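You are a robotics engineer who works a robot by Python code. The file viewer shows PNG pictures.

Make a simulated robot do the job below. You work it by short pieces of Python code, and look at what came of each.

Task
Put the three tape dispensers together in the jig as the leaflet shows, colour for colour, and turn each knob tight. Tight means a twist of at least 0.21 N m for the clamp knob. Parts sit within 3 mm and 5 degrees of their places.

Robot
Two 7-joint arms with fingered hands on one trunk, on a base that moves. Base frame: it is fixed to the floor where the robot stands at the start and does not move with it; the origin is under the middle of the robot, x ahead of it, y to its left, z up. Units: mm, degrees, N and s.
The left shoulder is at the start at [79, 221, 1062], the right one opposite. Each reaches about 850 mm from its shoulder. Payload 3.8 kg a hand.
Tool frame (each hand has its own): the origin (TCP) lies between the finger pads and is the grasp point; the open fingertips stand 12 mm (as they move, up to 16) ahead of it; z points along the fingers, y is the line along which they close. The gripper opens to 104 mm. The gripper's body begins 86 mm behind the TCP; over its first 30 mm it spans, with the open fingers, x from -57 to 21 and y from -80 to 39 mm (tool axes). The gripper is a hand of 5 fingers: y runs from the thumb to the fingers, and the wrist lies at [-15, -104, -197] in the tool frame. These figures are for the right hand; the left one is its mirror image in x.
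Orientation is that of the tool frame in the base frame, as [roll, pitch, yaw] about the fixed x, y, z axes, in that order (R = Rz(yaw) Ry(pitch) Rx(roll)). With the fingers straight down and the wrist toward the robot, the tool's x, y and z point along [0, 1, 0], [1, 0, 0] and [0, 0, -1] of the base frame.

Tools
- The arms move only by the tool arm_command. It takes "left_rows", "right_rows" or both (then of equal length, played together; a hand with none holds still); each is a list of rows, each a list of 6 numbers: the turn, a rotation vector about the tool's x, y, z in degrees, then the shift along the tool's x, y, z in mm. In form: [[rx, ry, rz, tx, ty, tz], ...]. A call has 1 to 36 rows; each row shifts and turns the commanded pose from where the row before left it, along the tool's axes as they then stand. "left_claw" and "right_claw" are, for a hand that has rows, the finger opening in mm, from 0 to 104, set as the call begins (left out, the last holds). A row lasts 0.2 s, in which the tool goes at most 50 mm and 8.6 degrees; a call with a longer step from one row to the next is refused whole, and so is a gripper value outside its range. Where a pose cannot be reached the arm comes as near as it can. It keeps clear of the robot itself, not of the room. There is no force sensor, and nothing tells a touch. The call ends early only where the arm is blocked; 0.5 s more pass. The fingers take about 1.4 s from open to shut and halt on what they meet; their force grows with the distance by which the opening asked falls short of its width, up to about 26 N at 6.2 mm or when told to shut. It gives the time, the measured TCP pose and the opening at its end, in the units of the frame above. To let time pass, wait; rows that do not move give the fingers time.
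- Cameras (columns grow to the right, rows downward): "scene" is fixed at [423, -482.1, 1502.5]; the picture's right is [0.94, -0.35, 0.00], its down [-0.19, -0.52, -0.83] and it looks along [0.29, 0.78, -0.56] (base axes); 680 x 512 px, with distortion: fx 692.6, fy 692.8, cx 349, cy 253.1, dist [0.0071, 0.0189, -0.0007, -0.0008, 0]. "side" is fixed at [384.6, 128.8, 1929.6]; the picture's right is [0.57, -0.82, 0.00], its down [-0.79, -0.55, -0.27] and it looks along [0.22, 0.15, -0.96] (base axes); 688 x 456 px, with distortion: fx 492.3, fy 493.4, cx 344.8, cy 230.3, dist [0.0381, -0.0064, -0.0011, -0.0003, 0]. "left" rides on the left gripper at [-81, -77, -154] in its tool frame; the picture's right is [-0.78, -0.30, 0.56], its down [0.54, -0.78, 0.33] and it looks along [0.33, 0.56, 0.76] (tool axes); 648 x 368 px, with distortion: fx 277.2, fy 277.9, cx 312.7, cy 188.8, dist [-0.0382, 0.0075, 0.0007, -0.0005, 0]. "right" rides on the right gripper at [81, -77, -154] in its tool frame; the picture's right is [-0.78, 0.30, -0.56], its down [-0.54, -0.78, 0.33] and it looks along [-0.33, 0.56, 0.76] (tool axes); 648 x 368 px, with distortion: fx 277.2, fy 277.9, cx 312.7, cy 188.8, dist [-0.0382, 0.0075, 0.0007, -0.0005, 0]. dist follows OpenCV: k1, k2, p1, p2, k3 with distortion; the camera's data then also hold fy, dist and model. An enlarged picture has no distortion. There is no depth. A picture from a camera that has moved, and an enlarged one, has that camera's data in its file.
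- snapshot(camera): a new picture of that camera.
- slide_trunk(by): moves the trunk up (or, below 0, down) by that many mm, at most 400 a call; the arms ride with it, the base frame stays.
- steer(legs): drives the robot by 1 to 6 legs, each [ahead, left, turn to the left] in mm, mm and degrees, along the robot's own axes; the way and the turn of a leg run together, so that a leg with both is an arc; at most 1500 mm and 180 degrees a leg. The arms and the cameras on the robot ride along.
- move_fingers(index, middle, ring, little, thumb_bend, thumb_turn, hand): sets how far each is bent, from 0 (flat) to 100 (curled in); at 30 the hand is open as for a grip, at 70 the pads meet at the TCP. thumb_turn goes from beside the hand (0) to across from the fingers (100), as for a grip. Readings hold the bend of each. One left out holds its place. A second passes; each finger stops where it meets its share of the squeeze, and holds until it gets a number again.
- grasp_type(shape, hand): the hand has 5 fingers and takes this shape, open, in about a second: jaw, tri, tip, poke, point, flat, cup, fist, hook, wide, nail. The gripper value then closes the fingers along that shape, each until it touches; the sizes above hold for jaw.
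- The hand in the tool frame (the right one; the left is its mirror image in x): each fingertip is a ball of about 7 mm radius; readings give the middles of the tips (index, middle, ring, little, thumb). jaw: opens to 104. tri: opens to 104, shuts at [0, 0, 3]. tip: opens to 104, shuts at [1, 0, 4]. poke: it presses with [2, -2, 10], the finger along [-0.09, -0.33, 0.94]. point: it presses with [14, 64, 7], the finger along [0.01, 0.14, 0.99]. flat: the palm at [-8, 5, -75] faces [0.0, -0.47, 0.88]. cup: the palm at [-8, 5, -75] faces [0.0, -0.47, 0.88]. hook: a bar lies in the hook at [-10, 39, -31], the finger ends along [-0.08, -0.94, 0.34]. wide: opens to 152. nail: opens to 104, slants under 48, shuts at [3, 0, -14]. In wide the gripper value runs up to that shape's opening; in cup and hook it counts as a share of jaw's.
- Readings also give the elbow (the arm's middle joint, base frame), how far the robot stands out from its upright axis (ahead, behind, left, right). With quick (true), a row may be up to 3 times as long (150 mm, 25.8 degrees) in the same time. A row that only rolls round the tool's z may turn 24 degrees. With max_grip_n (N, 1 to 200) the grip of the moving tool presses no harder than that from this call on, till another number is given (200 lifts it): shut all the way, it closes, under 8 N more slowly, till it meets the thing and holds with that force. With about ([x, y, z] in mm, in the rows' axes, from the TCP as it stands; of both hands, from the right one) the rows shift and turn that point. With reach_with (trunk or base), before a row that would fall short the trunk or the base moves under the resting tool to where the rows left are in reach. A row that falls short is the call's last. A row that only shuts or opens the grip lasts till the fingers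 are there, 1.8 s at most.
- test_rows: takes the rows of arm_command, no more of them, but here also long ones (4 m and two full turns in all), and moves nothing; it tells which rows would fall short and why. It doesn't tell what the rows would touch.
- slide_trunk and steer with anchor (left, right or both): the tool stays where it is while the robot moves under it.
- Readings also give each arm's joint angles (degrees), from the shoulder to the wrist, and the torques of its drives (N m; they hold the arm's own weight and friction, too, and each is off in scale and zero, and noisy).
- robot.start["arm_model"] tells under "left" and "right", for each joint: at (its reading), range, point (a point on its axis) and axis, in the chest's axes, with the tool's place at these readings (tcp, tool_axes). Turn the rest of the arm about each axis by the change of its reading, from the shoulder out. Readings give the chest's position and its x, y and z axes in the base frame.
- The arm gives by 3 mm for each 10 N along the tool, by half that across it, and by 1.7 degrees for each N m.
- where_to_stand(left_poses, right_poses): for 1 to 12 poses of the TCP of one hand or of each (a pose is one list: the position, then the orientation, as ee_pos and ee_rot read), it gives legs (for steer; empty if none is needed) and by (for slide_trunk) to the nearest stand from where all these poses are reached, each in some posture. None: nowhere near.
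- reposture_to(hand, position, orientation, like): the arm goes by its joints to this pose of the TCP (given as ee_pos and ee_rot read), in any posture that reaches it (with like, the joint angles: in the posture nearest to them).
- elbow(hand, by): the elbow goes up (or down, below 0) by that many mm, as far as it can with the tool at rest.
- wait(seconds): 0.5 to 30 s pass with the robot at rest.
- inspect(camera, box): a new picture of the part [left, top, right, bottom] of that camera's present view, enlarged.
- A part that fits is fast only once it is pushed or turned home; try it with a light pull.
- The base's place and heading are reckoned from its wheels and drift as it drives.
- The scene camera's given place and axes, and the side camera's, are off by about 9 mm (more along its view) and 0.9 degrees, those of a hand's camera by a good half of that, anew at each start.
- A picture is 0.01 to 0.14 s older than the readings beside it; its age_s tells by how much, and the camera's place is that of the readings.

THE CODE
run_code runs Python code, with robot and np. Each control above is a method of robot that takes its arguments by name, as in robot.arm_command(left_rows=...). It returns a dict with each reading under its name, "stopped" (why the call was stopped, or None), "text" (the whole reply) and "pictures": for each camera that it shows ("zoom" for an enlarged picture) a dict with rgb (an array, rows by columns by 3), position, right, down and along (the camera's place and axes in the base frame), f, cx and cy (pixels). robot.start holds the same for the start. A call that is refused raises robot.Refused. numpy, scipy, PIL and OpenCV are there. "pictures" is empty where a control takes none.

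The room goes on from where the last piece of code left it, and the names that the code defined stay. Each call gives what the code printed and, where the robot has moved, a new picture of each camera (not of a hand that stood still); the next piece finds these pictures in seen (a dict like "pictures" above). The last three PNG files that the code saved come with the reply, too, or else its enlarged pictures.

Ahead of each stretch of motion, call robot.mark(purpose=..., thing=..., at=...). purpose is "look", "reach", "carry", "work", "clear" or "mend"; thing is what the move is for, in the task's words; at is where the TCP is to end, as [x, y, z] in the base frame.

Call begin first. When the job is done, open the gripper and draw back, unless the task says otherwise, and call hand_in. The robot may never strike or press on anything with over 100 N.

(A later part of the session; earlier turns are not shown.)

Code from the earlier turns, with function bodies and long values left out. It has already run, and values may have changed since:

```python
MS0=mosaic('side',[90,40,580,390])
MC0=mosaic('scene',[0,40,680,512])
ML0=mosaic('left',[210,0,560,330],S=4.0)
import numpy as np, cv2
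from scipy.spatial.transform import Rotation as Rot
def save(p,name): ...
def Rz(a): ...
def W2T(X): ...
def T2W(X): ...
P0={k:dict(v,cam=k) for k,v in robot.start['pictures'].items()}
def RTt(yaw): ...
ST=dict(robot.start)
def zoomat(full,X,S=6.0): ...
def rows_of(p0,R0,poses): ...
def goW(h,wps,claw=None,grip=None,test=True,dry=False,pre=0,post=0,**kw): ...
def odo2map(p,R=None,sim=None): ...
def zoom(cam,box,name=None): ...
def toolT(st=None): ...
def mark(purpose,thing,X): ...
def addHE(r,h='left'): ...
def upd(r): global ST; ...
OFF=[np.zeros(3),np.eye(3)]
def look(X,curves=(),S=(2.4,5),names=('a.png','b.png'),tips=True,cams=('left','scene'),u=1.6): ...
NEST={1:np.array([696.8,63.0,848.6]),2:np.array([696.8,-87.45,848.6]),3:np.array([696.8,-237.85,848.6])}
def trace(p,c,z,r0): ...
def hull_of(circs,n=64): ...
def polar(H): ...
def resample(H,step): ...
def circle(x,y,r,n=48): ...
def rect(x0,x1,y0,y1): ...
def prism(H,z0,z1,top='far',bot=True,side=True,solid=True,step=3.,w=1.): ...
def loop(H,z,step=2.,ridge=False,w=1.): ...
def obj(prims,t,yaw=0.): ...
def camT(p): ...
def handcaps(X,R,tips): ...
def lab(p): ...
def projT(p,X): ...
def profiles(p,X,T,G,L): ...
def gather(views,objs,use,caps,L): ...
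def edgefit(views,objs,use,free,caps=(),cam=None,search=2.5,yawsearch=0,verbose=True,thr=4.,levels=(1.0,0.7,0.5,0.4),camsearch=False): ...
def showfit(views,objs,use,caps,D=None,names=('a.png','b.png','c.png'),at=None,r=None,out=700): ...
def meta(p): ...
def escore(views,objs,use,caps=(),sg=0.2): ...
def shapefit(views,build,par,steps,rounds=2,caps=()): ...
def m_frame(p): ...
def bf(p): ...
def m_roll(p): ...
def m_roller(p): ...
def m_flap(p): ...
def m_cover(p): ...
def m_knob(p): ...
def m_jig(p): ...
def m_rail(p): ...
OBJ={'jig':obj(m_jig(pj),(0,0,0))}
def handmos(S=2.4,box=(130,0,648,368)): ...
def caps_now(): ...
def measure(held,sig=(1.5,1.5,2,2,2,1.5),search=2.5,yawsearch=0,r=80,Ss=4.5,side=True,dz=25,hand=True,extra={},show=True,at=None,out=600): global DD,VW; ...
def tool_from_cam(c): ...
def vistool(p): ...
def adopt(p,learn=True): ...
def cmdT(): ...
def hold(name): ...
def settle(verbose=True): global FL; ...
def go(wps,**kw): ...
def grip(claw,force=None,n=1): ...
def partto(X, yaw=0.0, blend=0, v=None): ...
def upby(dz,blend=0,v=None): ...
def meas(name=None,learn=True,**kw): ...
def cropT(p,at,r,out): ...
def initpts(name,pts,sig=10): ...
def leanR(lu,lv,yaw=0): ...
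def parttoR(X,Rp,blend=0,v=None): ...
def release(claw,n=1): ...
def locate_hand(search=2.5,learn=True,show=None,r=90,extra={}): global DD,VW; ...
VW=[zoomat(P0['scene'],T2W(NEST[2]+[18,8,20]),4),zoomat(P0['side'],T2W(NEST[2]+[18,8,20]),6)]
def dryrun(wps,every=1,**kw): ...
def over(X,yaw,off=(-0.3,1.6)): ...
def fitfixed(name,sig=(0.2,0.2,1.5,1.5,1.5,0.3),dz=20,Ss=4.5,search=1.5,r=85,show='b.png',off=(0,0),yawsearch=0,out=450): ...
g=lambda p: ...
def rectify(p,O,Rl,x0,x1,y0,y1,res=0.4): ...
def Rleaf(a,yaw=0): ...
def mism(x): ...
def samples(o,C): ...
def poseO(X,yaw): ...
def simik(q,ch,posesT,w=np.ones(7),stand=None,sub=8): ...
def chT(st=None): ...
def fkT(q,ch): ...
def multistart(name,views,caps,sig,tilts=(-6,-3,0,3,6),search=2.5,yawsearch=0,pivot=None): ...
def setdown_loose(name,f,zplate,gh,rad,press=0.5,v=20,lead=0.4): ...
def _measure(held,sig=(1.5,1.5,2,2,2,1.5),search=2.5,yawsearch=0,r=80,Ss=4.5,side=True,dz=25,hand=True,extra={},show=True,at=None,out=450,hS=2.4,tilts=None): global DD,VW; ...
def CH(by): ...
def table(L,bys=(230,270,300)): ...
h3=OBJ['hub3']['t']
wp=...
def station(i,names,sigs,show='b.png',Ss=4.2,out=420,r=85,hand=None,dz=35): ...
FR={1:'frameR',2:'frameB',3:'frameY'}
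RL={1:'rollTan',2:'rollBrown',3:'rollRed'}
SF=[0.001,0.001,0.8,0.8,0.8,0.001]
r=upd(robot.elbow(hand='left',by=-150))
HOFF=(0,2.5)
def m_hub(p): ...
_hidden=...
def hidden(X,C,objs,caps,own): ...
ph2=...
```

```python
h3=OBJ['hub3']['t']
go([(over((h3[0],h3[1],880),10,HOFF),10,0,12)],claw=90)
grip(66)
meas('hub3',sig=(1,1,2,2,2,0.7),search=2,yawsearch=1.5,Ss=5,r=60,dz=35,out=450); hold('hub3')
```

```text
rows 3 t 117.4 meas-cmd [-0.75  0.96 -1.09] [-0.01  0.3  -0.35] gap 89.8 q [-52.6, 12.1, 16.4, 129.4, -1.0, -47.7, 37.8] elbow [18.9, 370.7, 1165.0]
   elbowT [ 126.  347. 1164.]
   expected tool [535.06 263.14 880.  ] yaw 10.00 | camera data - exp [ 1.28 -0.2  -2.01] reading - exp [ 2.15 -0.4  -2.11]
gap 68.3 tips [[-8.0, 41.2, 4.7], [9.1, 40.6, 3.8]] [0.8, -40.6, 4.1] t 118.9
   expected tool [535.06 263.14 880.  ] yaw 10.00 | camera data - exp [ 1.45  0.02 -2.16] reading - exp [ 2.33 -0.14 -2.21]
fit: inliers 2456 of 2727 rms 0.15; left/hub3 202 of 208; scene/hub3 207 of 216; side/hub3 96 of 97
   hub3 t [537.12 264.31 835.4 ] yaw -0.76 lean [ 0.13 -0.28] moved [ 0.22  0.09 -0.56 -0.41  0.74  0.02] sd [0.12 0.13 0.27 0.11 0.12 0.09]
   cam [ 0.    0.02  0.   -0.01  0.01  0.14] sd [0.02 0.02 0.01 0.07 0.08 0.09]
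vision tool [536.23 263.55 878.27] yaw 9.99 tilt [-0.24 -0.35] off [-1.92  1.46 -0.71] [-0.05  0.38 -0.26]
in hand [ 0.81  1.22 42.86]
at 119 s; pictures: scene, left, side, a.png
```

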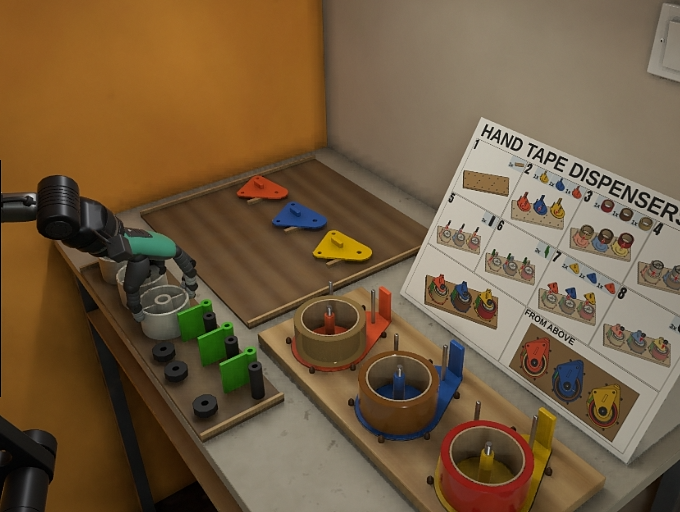

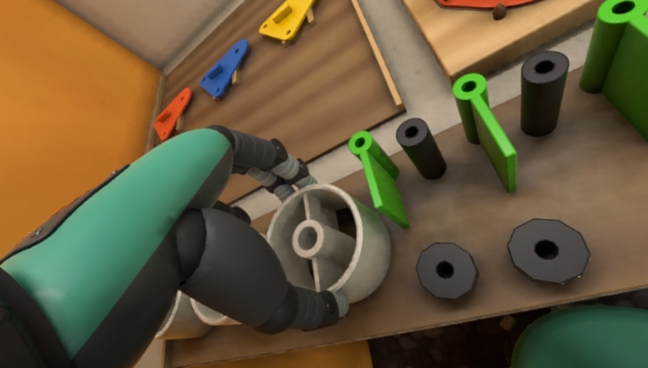

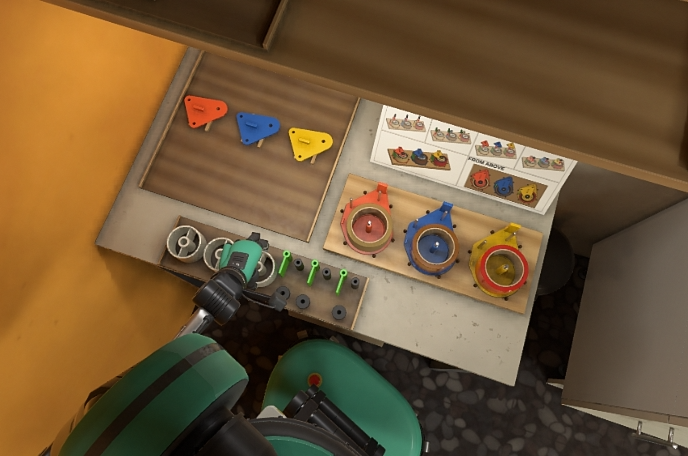

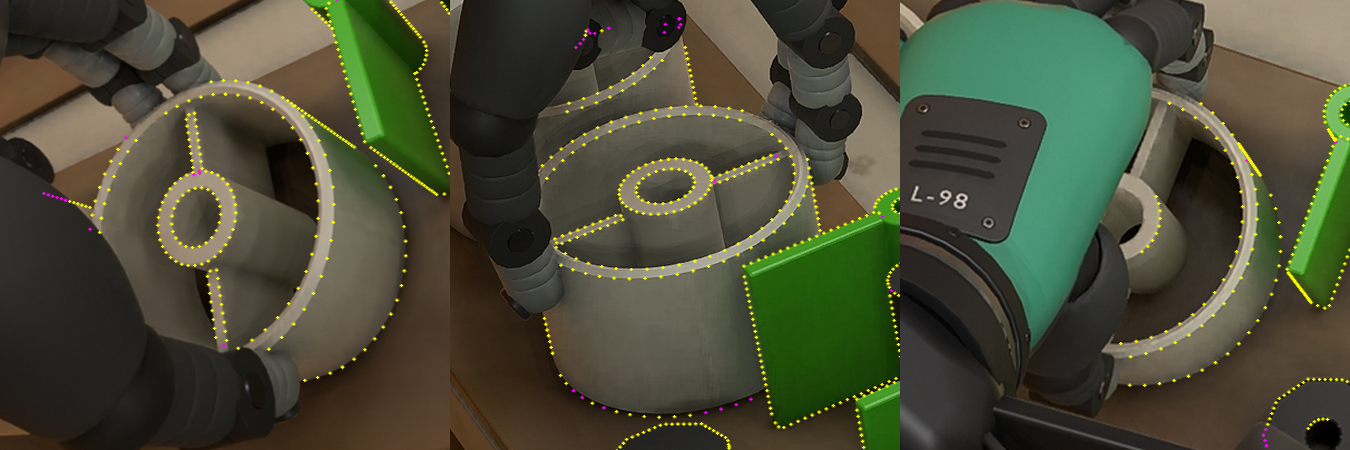

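```python
def hubaim(i): 
    a=OBJ[FR[i]]['t'][:2]; return a+0.35*(OBJ[RL[i]]['t'][:2]-a)
a=hubaim(3); mark('carry','hub',(a[0],a[1],912))
OFF[0]=np.array([-1.8,1.0,-0.3]); OFF[1]=Rot.from_rotvec(np.radians([0.05,0.3,-0.25])).as_matrix()
go([partto((548,265,903),-1,14,22),partto((660,210,945),-35,70),partto((705,-40,948),-75,80),partto((a[0],a[1],945),-90,14),partto((a[0],a[1],923),-90,0,10)])
print(ST['left_fingertips'])
meas(sig=(3,3,3,2,2,2),search=2.5,yawsearch=2,Ss=5,r=65,dz=10,out=450,tilts=(-2,0,2))
```

```text
rows 21 t 123.6 meas-cmd [-0.34  2.16 -1.78] [ 0.26  0.3  -0.21] gap 66.7 q [43.6, 6.9, -43.9, 64.1, 48.3, -60.9, -25.6] elbow [436.6, 276.0, 1163.7]
   elbowT [ 500.  138. 1163.]
   expected tool [ 696.08 -235.8   965.87] yaw -79.25 | camera data - exp [-0.09  1.65 -1.16] reading - exp [ 1.73  0.7  -1.48]
[[-8.3, 40.5, 3.9], [9.2, 40.9, 4.6], [24.9, -6.0, -61.0], [36.2, -6.5, -66.4], [-0.6, -43.0, 3.1]]
fit: inliers 1018 of 1259 rms 0.18; left/hub3 193 of 208; scene/hub3 185 of 210; side/hub3 102 of 119
   hub3 t [ 695.85 -235.23  922.35] yaw -88.93 lean [ 1.62 -0.33] moved [ 0.14  0.25  0.09 -0.23  0.24 -0.15] sd [0.16 0.14 0.25 0.11 0.12 0.11]
   cam [-0.01  0.02  0.04  0.12 -0.01 -0.41] sd [0.06 0.05 0.08 0.22 0.27 0.18]
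vision tool [ 696.3  -235.22  964.85] yaw -79.04 tilt [-0.67  0.16] off [-1.75  1.63 -1.32] [ 0.1   0.37 -0.04]
in hand [ 0.01  0.15 42.5 ]
at 124 s; pictures: scene, left, side, a.png
```

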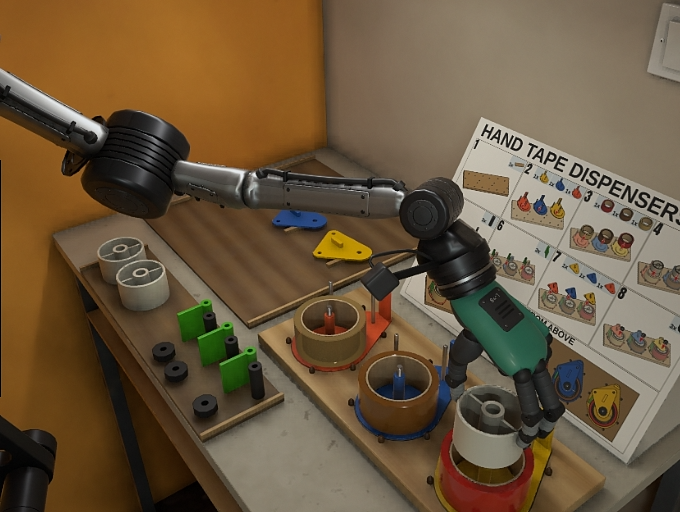

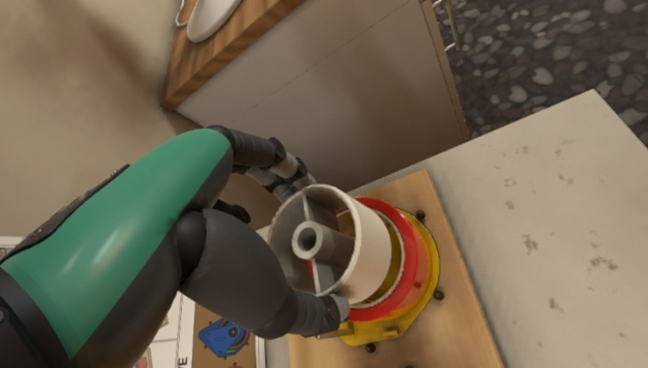

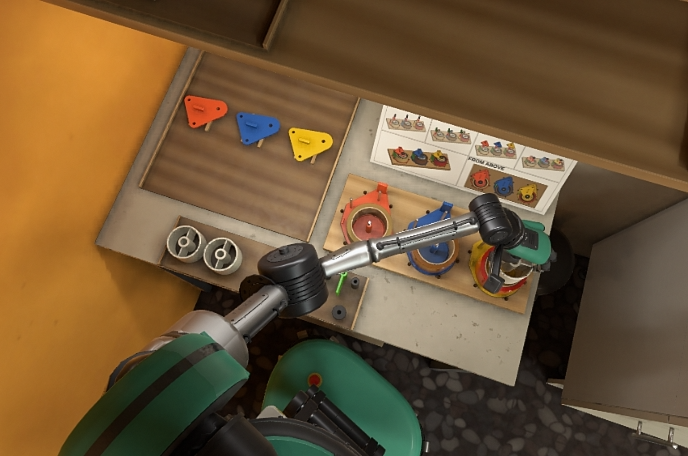

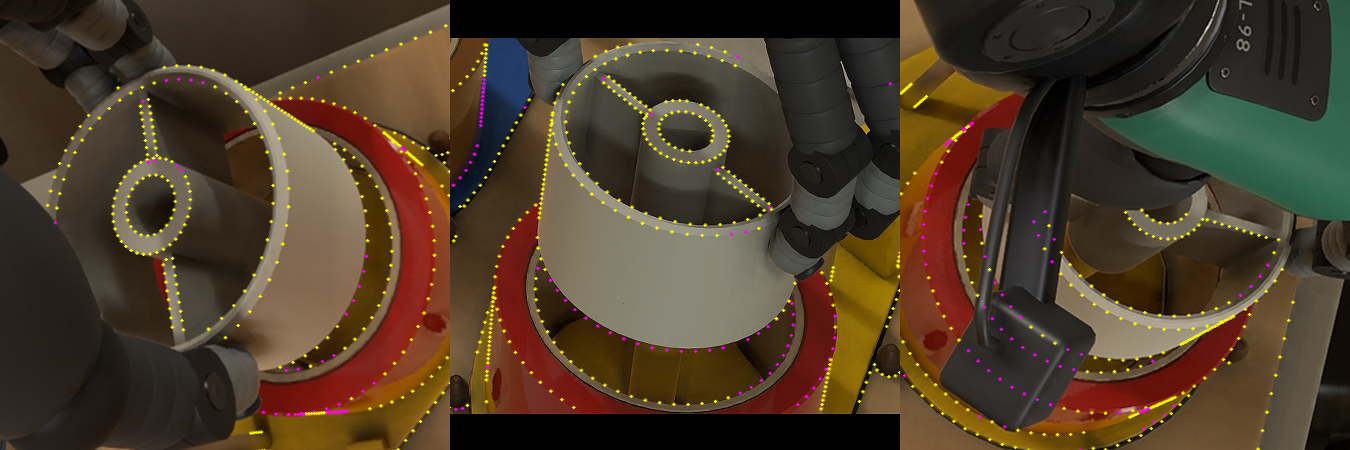

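```python
go([partto((a[0],a[1],917),-90,2,6),partto((a[0],a[1],905.5),-90,0,5)])
meas(sig=(1.5,1.5,2,1.5,1.5,1.5),search=1.5,Ss=5,r=65,dz=15,out=450)
print('aim',a,'axle',OBJ['frameY']['t'],'roll',OBJ['rollRed']['t'])
```

```text
rows 5 t 125.1 meas-cmd [-0.12  1.1  -1.13] [0.14 0.16 0.06] gap 66.7 q [42.6, 6.5, -44.6, 62.5, 47.7, -57.7, -28.0] elbow [436.4, 270.8, 1155.2]
   elbowT [ 498.  134. 1154.]
   expected tool [ 695.9  -236.5   947.99] yaw -80.12 | camera data - exp [ 1.14  0.21 -1.88] reading - exp [ 1.42 -0.96  0.19]
fit: inliers 917 of 1202 rms 0.18; left/hub3 185 of 210; scene/hub3 183 of 205; side/hub3 82 of 98
   hub3 t [ 697.47 -237.51  904.87] yaw -89.74 lean [-0.14  0.27] moved [-0.27 -0.14  0.26  0.83 -0.74 -0.63] sd [0.16 0.14 0.26 0.12 0.12 0.12]
   cam [-0.    0.02  0.06 -0.03  0.36  0.52] sd [0.07 0.06 0.08 0.24 0.28 0.2 ]
vision tool [ 696.42 -237.1   947.31] yaw -80.07 tilt [ 1.04 -0.12] off [-1.08  1.2  -2.  ] [0.19 0.3  0.  ]
in hand [ 0.22  0.37 42.45]
aim [ 696.64 -236.78] axle [ 696.77 -236.95  850.45] roll [ 696.4  -236.45  853.88]
at 125 s; pictures: scene, left, side, a.png
```

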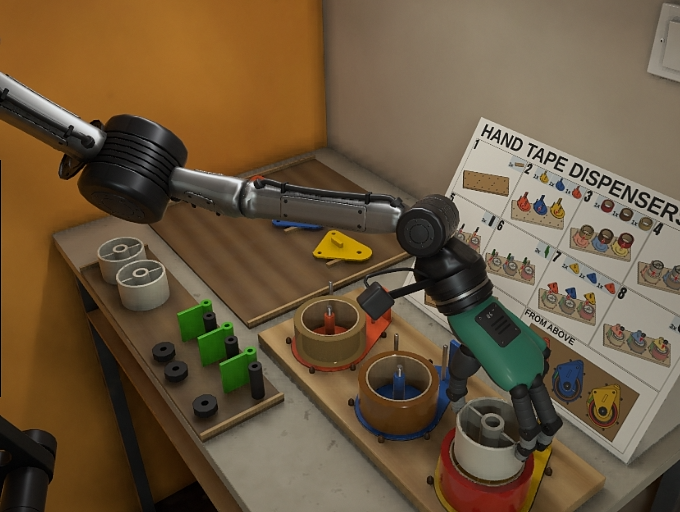

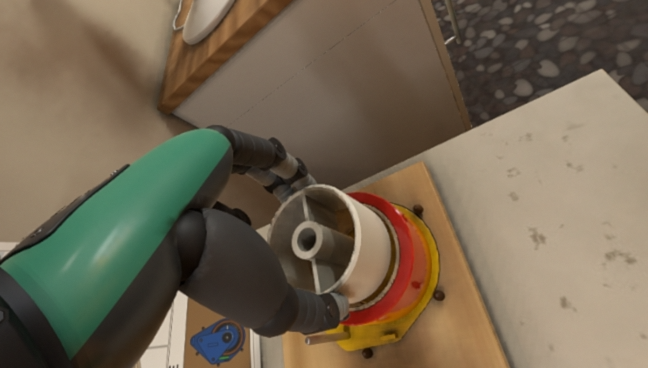

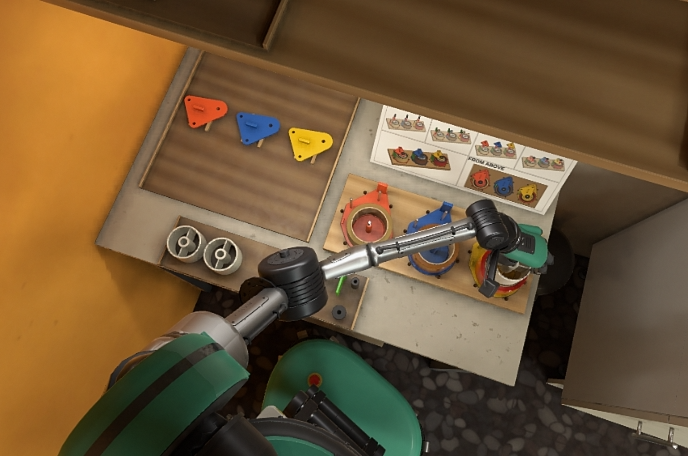

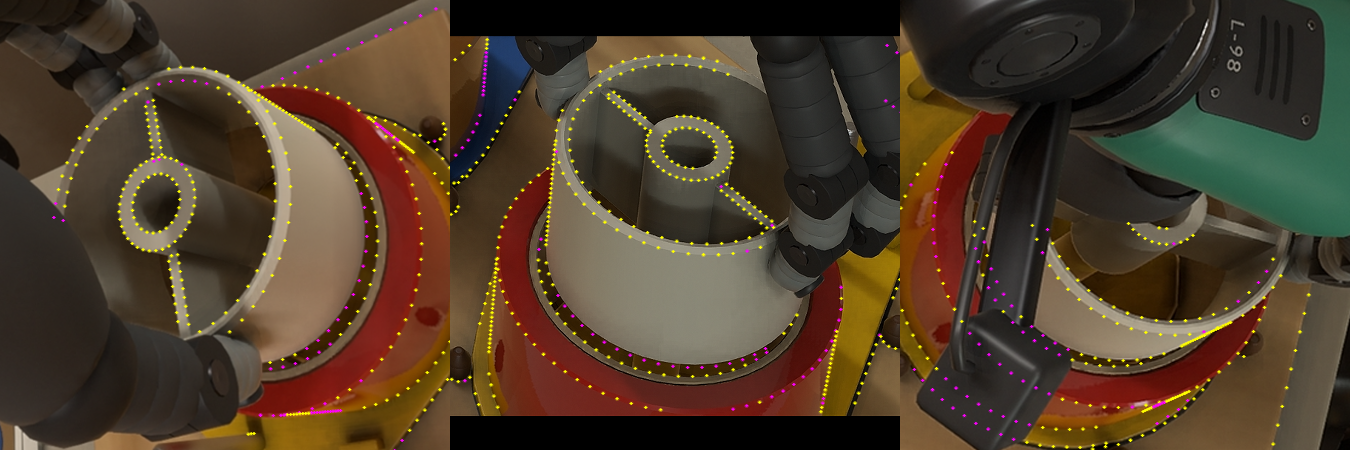

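```python
def nudge(d,blend=0,v=None,base=None):
    X,R=cmdT(); return (X+np.array(d,float),R,blend,v)
e=a-OBJ['hub3']['t'][:2]; k=0.65
go([nudge((e[0]*k,e[1]*k,-0.3),0,2),nudge((e[0]*k,e[1]*k,-10),0,3)])
print(ST['left_fingertips'])
meas(sig=(1.5,1.5,2,1.5,1.5,3),search=3,Ss=5,r=65,dz=25,out=450)
```

```text
rows 4 t 126.4 meas-cmd [-0.27  0.7  -2.53] [0.14 0.16 0.06] gap 70.1 q [42.0, 6.1, -44.7, 61.2, 47.7, -56.4, -28.9] elbow [435.7, 270.9, 1157.1]
   elbowT [ 498.  134. 1156.]
   expected tool [ 695.89 -236.62  937.31] yaw -80.07 | camera data - exp [ 1.04  1.45 -0.32] reading - exp [ 0.64 -0.72 -0.52]
[[-9.6, 40.9, 3.7], [8.5, 40.9, 4.1], [24.9, -5.7, -61.7], [35.8, -5.8, -67.9], [-0.4, -43.0, 3.7]]
fit: inliers 848 of 1061 rms 0.17; left/hub3 174 of 188; scene/hub3 178 of 182; side/hub3 70 of 78
   hub3 t [ 696.32 -236.99  893.73] yaw -90.07 lean [0.16 0.78] moved [-0.51  0.29 -0.34 -0.61  0.04 -1.14] sd [0.18 0.16 0.26 0.13 0.14 0.11]
   cam [ 0.02 -0.    0.03 -0.04  0.07 -0.38] sd [0.07 0.06 0.08 0.23 0.28 0.21]
vision tool [ 695.38 -236.23  936.88] yaw -80.10 tilt [ 1.05 -0.21] off [-1.67  1.43 -2.43] [ 0.11  0.26 -0.02]
in hand [ 0.04  0.62 43.16]
at 126 s; pictures: scene, left, side, a.png
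```

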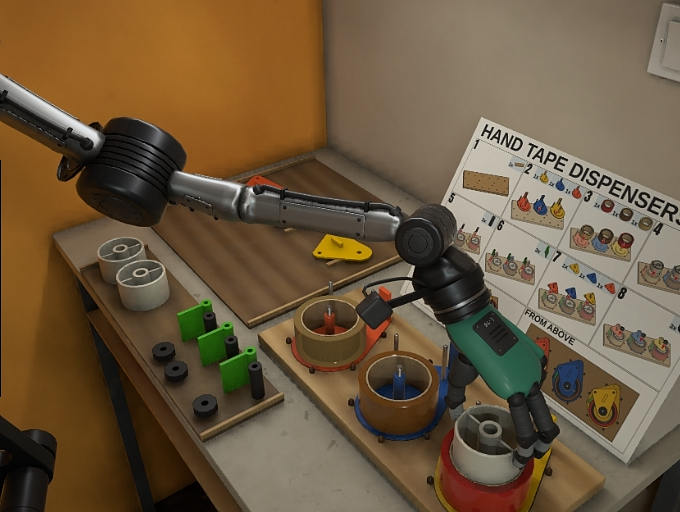

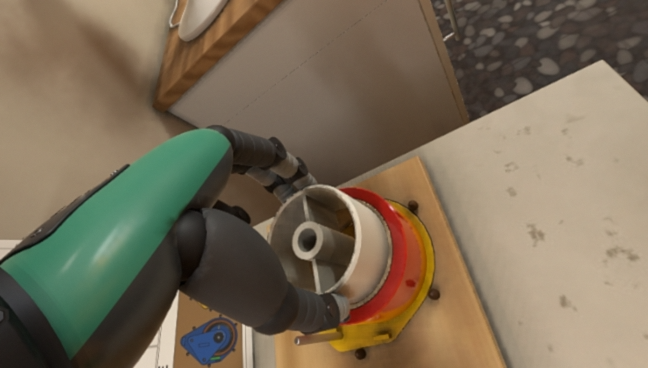

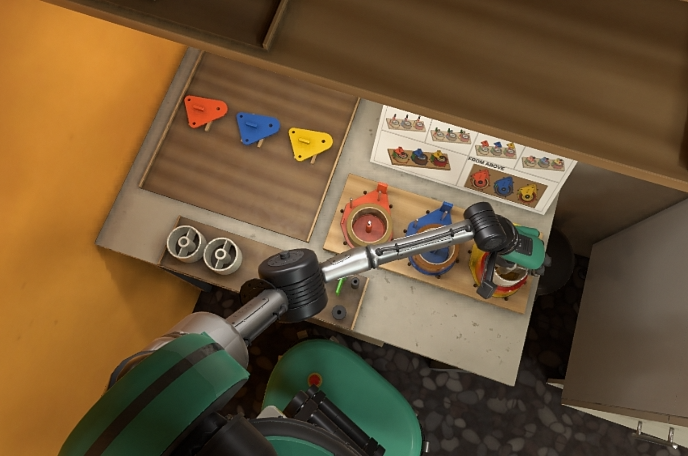

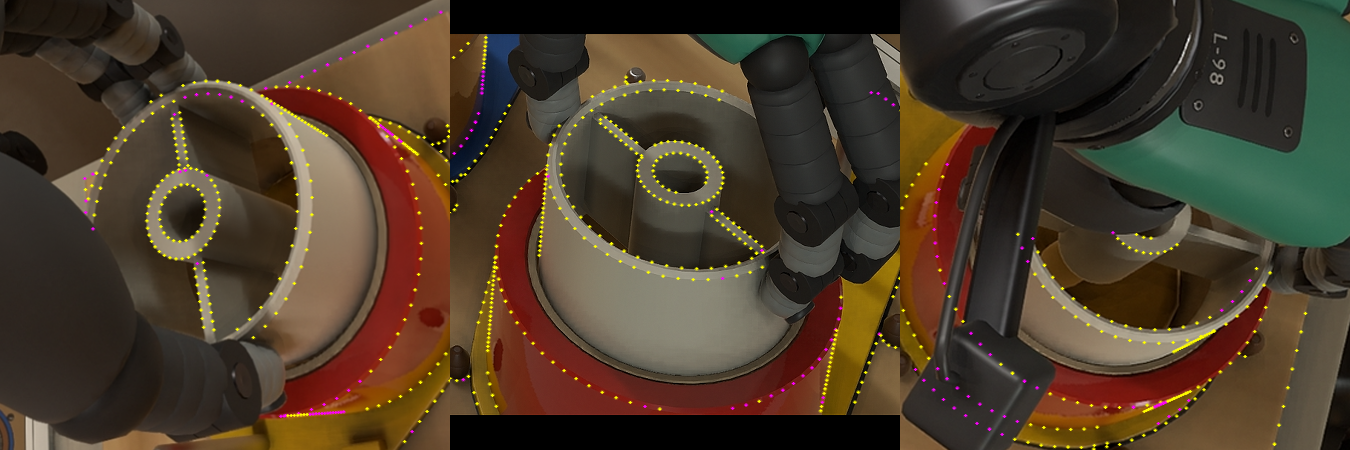

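```python
X,R=cmdT(); go([nudge((0.3,-0.2,913.3-X[2]),0,8)])
mark('clear','hub',cmdT()[0]+[0,0,40]); release(86)
o=OBJ['hub3']; o['t']=np.array([a[0],a[1],856.6]); o['R']=Rz(-90)
meas('hub3',sig=(1,1,3,1,1,4),search=3,yawsearch=2,Ss=5,r=65,dz=45,out=450)
```

```text
rows 4 t 127.6 meas-cmd [ 0.09  0.   -2.85] [0.14 0.16 0.06] gap 68.3 q [41.7, 4.6, -44.8, 56.5, 48.4, -53.3, -31.7] elbow [431.1, 261.7, 1157.9]
   elbowT [ 491.  126. 1157.]
   expected tool [ 695.68 -236.43  913.3 ] yaw -80.10 | camera data - exp [-0.08  0.01  0.72] reading - exp [ 1.29 -1.87 -0.41]
gap 87.1 tips [[-8.7, 49.8, 3.7], [9.0, 49.7, 4.6]] [-0.5, -50.9, 3.4] t 129.1
   expected tool [ 695.68 -236.43  913.3 ] yaw -80.10 | camera data - exp [0.11 0.18 1.22] reading - exp [ 1.37 -1.58  0.09]
fit: inliers 750 of 932 rms 0.18; left/hub3 126 of 134; scene/hub3 125 of 126; side/hub3 61 of 71
   hub3 t [ 696.12 -236.56  856.6 ] yaw -89.68 lean [ 0.06 -0.05] moved [ 0.05  0.06  0.32 -0.52  0.22  0.  ] sd [0.21 0.21 1.56 0.21 0.19 0.12]
   cam [-0.01  0.01  0.01 -0.01  0.09 -0.1 ] sd [0.08 0.07 0.09 0.25 0.29 0.27]
vision tool [ 695.74 -236.75  914.66] yaw -80.03 tilt [ 1.12 -0.13] off [-1.53  1.14 -1.07] [0.21 0.21 0.05]
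at 129 s; pictures: scene, left, side, a.png
```

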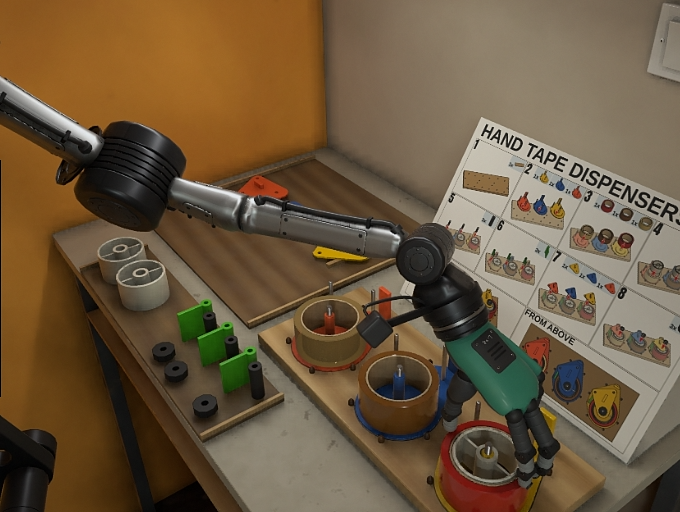

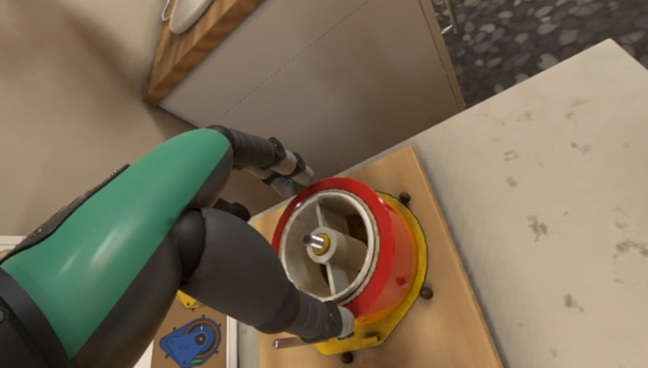

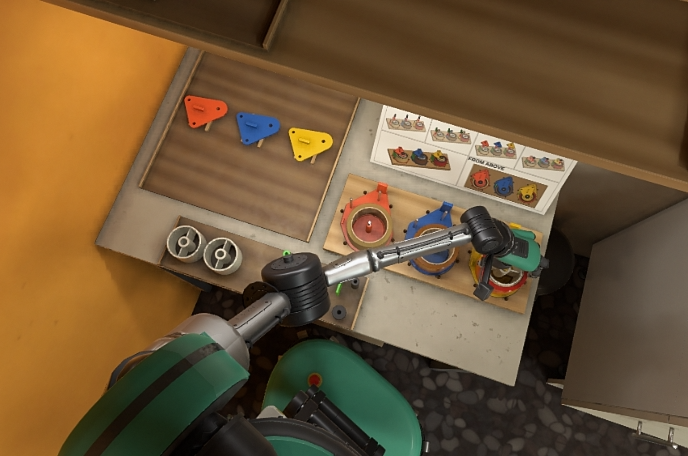

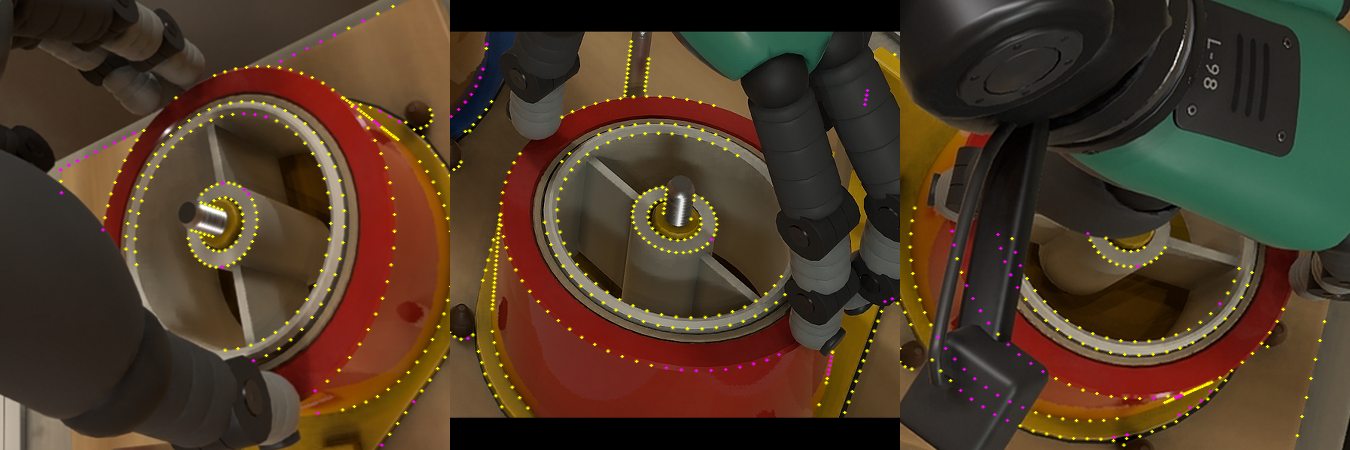

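```python
import inspect as _insp
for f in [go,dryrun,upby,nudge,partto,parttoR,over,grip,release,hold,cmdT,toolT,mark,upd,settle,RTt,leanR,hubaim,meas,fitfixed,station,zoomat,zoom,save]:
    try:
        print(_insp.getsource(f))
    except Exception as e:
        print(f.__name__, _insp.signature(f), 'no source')
print(toolT(), cmdT(), OFF)
print({k:(np.round(v['t'],1) if 't' in v else None) for k,v in OBJ.items()})
```

```text
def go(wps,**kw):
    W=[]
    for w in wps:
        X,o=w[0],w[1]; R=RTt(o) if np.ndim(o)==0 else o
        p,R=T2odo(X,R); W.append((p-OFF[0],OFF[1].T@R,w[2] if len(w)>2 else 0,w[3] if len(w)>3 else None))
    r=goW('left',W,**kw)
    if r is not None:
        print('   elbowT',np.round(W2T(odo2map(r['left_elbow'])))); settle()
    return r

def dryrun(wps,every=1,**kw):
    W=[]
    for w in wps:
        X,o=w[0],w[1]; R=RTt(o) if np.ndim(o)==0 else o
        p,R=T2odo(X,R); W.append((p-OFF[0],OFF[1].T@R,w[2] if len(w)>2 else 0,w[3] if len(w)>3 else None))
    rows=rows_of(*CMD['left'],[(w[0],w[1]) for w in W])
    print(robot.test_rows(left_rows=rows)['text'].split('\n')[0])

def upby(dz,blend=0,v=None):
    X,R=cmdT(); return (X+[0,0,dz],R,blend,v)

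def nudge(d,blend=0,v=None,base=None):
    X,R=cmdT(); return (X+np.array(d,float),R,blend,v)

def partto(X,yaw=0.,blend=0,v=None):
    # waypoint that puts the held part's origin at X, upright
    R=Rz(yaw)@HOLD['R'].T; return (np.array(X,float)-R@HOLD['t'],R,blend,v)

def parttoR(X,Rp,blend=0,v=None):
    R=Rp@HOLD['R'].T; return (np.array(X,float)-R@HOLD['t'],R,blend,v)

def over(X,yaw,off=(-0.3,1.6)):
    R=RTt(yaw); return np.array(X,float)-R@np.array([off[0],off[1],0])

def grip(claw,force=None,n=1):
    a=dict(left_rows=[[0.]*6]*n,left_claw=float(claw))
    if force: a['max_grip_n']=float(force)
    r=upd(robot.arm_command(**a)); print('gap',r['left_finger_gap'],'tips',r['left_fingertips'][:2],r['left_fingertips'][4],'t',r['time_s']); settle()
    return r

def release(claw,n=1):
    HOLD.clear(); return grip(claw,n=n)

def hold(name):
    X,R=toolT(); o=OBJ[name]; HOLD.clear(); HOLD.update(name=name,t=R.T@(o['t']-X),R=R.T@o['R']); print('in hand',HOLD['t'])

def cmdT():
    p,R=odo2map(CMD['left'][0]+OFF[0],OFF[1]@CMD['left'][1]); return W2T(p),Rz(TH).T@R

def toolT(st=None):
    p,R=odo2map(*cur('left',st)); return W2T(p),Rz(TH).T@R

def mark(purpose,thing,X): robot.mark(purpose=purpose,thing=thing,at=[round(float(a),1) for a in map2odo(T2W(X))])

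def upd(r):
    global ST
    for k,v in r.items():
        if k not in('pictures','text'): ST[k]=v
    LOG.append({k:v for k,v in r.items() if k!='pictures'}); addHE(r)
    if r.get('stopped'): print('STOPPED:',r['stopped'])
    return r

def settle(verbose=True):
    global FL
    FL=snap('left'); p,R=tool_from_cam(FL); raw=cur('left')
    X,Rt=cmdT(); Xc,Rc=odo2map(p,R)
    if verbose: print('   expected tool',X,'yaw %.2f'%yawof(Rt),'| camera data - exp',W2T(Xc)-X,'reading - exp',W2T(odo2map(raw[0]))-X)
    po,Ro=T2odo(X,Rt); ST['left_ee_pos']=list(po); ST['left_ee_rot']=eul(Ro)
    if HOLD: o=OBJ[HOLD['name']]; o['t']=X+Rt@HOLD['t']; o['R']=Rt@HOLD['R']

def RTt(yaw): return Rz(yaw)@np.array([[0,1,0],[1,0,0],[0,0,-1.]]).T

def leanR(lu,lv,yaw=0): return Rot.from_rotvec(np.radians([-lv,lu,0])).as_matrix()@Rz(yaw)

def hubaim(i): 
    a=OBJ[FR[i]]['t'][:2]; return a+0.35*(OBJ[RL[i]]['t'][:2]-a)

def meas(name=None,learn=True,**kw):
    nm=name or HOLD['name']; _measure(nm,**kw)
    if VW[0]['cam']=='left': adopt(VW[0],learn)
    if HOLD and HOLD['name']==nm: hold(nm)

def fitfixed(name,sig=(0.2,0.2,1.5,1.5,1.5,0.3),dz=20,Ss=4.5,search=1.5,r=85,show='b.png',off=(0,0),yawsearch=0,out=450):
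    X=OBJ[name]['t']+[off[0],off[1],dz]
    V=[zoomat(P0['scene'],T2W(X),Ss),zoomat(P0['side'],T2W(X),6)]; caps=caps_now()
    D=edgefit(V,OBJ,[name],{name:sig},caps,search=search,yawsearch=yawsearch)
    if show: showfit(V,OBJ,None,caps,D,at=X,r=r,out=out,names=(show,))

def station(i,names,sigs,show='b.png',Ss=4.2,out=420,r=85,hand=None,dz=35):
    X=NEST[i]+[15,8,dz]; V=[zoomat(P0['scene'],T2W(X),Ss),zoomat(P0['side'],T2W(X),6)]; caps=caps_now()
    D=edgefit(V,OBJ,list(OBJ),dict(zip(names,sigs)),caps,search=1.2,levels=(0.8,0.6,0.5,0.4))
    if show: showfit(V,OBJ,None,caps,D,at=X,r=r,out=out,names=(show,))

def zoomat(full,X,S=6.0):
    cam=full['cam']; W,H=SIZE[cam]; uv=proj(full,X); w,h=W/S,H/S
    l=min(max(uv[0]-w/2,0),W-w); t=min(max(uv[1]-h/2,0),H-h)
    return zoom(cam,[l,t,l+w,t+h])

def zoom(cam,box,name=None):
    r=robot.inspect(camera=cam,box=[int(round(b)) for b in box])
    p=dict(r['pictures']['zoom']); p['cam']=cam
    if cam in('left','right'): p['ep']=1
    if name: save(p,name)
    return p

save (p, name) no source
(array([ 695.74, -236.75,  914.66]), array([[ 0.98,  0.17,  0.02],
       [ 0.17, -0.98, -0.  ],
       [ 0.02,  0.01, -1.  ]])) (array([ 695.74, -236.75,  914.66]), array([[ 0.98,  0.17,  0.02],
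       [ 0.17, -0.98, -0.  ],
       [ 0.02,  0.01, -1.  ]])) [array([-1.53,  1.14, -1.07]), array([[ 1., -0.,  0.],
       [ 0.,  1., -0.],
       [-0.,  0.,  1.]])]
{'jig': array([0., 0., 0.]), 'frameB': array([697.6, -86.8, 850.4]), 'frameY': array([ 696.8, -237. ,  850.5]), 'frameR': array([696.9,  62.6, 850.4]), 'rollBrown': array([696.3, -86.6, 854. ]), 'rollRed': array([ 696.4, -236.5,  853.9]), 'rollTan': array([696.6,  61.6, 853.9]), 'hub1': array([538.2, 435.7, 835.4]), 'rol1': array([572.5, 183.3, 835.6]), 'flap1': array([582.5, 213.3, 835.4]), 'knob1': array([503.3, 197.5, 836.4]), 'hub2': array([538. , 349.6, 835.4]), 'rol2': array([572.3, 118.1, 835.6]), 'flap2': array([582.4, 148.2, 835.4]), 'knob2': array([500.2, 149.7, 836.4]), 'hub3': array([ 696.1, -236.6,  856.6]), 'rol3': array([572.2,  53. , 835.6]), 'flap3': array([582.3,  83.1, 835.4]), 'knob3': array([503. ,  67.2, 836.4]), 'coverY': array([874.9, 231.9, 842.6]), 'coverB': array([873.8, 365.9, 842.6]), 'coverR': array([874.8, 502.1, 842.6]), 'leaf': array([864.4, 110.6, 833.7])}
at 129 s; pictures: none, as the robot has not moved
```

```python
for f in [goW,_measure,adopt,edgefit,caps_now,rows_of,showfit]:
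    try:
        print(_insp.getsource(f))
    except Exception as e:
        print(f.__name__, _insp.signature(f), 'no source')
fitfixed('hub2',show='b.png')
fitfixed('hub1',show='c.png')
```

```text
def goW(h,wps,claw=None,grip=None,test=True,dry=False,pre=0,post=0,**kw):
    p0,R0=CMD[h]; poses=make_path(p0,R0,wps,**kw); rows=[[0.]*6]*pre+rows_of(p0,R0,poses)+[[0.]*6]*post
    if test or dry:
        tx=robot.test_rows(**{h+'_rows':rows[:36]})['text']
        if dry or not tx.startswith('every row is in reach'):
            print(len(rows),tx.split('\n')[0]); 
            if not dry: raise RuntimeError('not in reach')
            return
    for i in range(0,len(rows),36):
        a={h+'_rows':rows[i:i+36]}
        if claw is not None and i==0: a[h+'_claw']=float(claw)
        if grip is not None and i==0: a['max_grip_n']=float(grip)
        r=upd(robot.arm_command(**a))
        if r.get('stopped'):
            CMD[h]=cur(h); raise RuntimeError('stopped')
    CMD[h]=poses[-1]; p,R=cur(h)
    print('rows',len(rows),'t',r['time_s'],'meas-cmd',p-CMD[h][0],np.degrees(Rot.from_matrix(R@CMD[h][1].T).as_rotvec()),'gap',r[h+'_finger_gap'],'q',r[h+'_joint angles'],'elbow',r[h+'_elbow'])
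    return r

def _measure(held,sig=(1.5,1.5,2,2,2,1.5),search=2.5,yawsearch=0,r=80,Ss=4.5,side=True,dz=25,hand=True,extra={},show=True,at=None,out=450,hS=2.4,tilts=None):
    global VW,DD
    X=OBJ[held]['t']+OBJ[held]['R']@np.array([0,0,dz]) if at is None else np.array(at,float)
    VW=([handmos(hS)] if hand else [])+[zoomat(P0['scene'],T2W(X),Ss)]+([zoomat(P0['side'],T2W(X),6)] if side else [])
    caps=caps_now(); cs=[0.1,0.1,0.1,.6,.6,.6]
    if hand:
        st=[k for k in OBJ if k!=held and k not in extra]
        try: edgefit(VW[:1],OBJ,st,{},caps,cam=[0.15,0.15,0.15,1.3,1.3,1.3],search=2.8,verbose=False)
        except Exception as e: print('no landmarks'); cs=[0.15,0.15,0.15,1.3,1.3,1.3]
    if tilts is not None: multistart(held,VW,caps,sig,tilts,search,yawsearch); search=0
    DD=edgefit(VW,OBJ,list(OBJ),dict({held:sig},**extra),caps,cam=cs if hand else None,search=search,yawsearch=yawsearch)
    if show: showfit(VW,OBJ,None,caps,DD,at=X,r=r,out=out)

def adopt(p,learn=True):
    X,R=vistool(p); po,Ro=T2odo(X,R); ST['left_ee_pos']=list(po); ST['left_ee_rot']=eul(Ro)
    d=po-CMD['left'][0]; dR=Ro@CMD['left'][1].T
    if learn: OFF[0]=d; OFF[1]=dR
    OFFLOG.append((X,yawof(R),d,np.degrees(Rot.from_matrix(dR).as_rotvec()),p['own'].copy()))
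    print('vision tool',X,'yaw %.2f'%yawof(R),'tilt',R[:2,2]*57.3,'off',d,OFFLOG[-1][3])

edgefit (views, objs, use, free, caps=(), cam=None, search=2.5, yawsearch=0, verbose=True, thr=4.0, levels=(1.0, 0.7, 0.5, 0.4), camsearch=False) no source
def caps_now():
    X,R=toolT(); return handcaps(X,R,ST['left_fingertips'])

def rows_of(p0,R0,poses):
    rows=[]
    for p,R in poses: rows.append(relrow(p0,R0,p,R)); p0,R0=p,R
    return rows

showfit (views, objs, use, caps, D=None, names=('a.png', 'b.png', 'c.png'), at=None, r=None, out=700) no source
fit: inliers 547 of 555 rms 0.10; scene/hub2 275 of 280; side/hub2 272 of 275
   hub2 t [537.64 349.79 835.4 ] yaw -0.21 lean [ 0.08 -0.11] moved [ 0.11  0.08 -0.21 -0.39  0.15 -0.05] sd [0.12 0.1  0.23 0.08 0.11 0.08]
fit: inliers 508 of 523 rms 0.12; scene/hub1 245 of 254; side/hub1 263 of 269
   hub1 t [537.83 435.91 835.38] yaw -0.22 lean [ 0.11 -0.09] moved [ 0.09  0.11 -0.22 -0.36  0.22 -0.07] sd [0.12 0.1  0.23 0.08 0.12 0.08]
at 129 s; pictures: b.png, c.png
```

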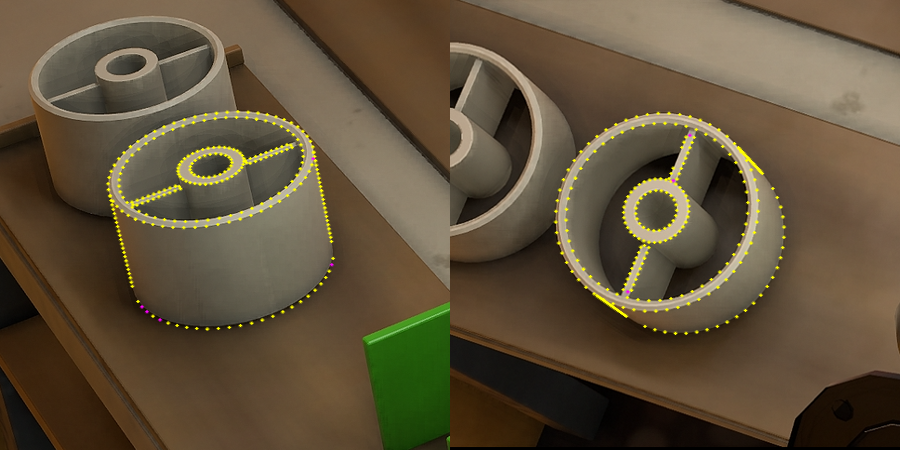

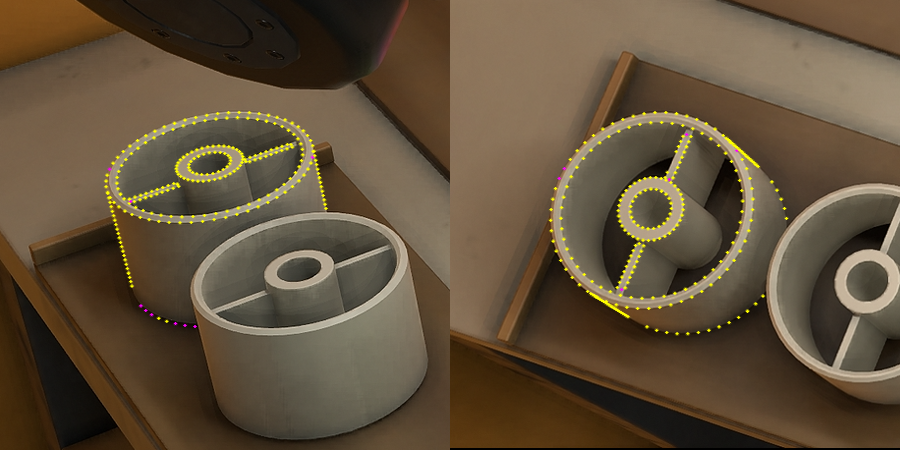

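```python
H=OBJ['hub2']['t'].copy(); print(HOFF)
Xh=over([H[0],H[1],903],10,HOFF)
mark('reach','hub',over([H[0],H[1],881],10,HOFF))
wps=[upby(55,35),(Xh+[0,0,55],10,35),(Xh,10,0,90)]
dryrun(wps+[(Xh-[0,0,22],10)])
go(wps,claw=94)
meas('hub2',sig=(0.2,0.2,1,1,1,0.3))
```

```text
(0, 2.5)
every row is in reach
rows 19 t 133.4 meas-cmd [1.49 1.63 2.01] [ 0.12  0.39 -0.36] gap 94.6 q [-56.9, 10.7, 33.4, 129.0, 21.9, -45.1, 19.8] elbow [5.3, 377.5, 1183.3]
   elbowT [ 115.  358. 1182.]
   expected tool [535.18 349.35 903.  ] yaw 10.00 | camera data - exp [ 0.83 -1.39  2.65] reading - exp [ 3.03 -0.38  3.09]
fit: inliers 1757 of 1918 rms 0.15; left/hub2 253 of 267; scene/hub2 274 of 280; side/hub2 185 of 192
   hub2 t [537.65 349.79 835.4 ] yaw -0.24 lean [ 0.11 -0.15] moved [ 0.04  0.03 -0.03  0.    0.01 -0.  ] sd [0.1  0.09 0.18 0.07 0.11 0.08]
   cam [-0.02  0.03  0.   -0.17  0.19  0.39] sd [0.03 0.02 0.01 0.08 0.11 0.1 ]
vision tool [535.8  349.02 906.34] yaw 9.78 tilt [-0.23 -0.11] off [-0.84  0.99  2.27] [ 0.04  0.4  -0.18]
at 133 s; pictures: scene, left, side, a.png
```

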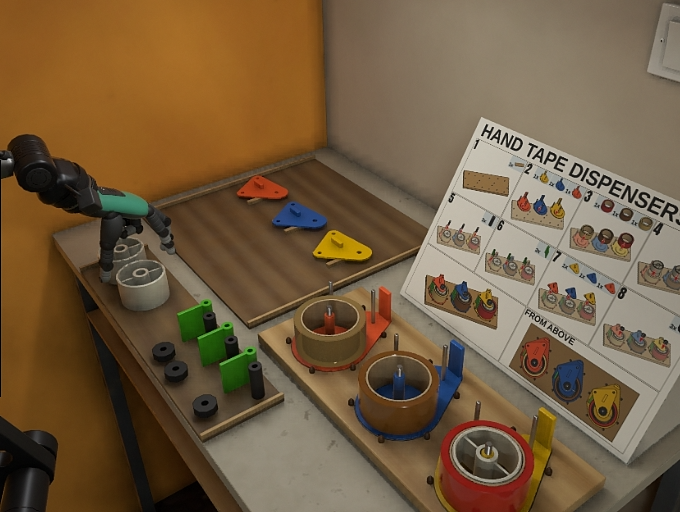

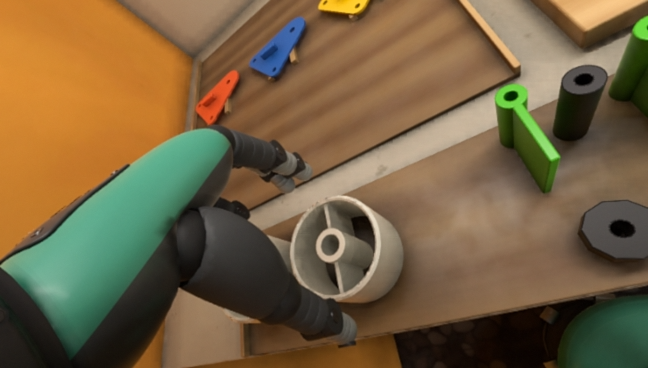

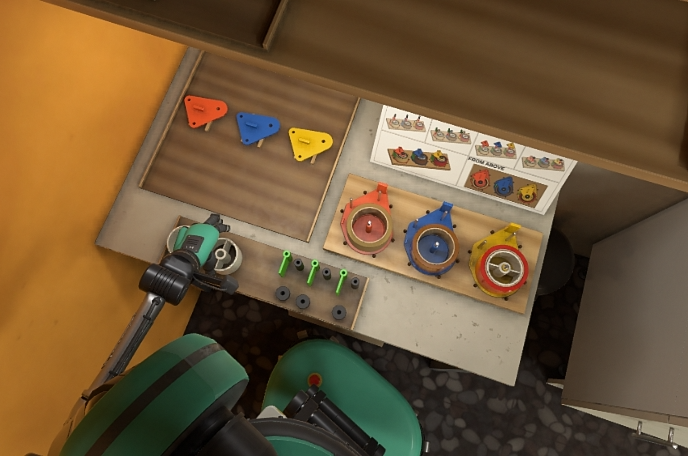

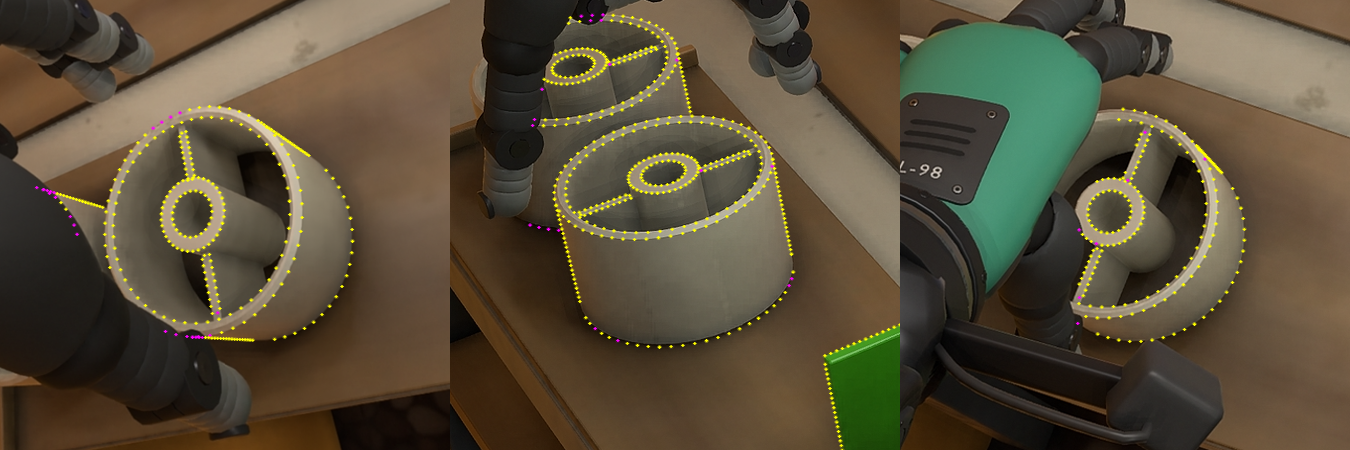

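```python
H=OBJ['hub2']['t'].copy()
go([(over([H[0],H[1],880.3],10,(0,2.0)),10,0,60)],claw=90)
grip(66)
meas('hub2',sig=(1.5,1.5,2,2,2,1.0)); hold('hub2')
```

```text
rows 3 t 134.5 meas-cmd [1.13 2.15 0.56] [-0.05  0.58 -0.49] gap 90.7 q [-54.9, 10.2, 31.1, 124.2, 20.2, -41.6, 18.9] elbow [10.4, 371.7, 1173.3]
   elbowT [ 118.  351. 1172.]
   expected tool [535.68 349.45 880.3 ] yaw 10.00 | camera data - exp [-0.47 -0.06 -1.71] reading - exp [ 2.21  0.56 -1.71]
gap 66.0 tips [[-8.1, 39.7, 4.2], [8.8, 38.0, 4.2]] [-0.2, -41.9, 2.6] t 135.8
   expected tool [535.68 349.45 880.3 ] yaw 10.00 | camera data - exp [-0.83  1.19 -1.82] reading - exp [ 1.73  0.7  -0.91]
fit: inliers 1425 of 1560 rms 0.15; left/hub2 201 of 204; scene/hub2 231 of 236; side/hub2 137 of 139
   hub2 t [535.25 350.04 835.53] yaw -1.04 lean [ 0.13 -0.48] moved [ 0.33  0.02 -0.8  -2.4   0.25  0.13] sd [0.12 0.12 0.24 0.09 0.13 0.09]
   cam [ 0.01  0.02  0.   -0.09  0.04  0.15] sd [0.03 0.02 0.02 0.09 0.12 0.11]
vision tool [534.8  350.35 878.52] yaw 9.80 tilt [-0.21 -0.13] off [-1.94  1.61  0.49] [-0.15  0.56 -0.37]
in hand [-0.31  0.56 42.98]
at 136 s; pictures: scene, left, side, a.png
```

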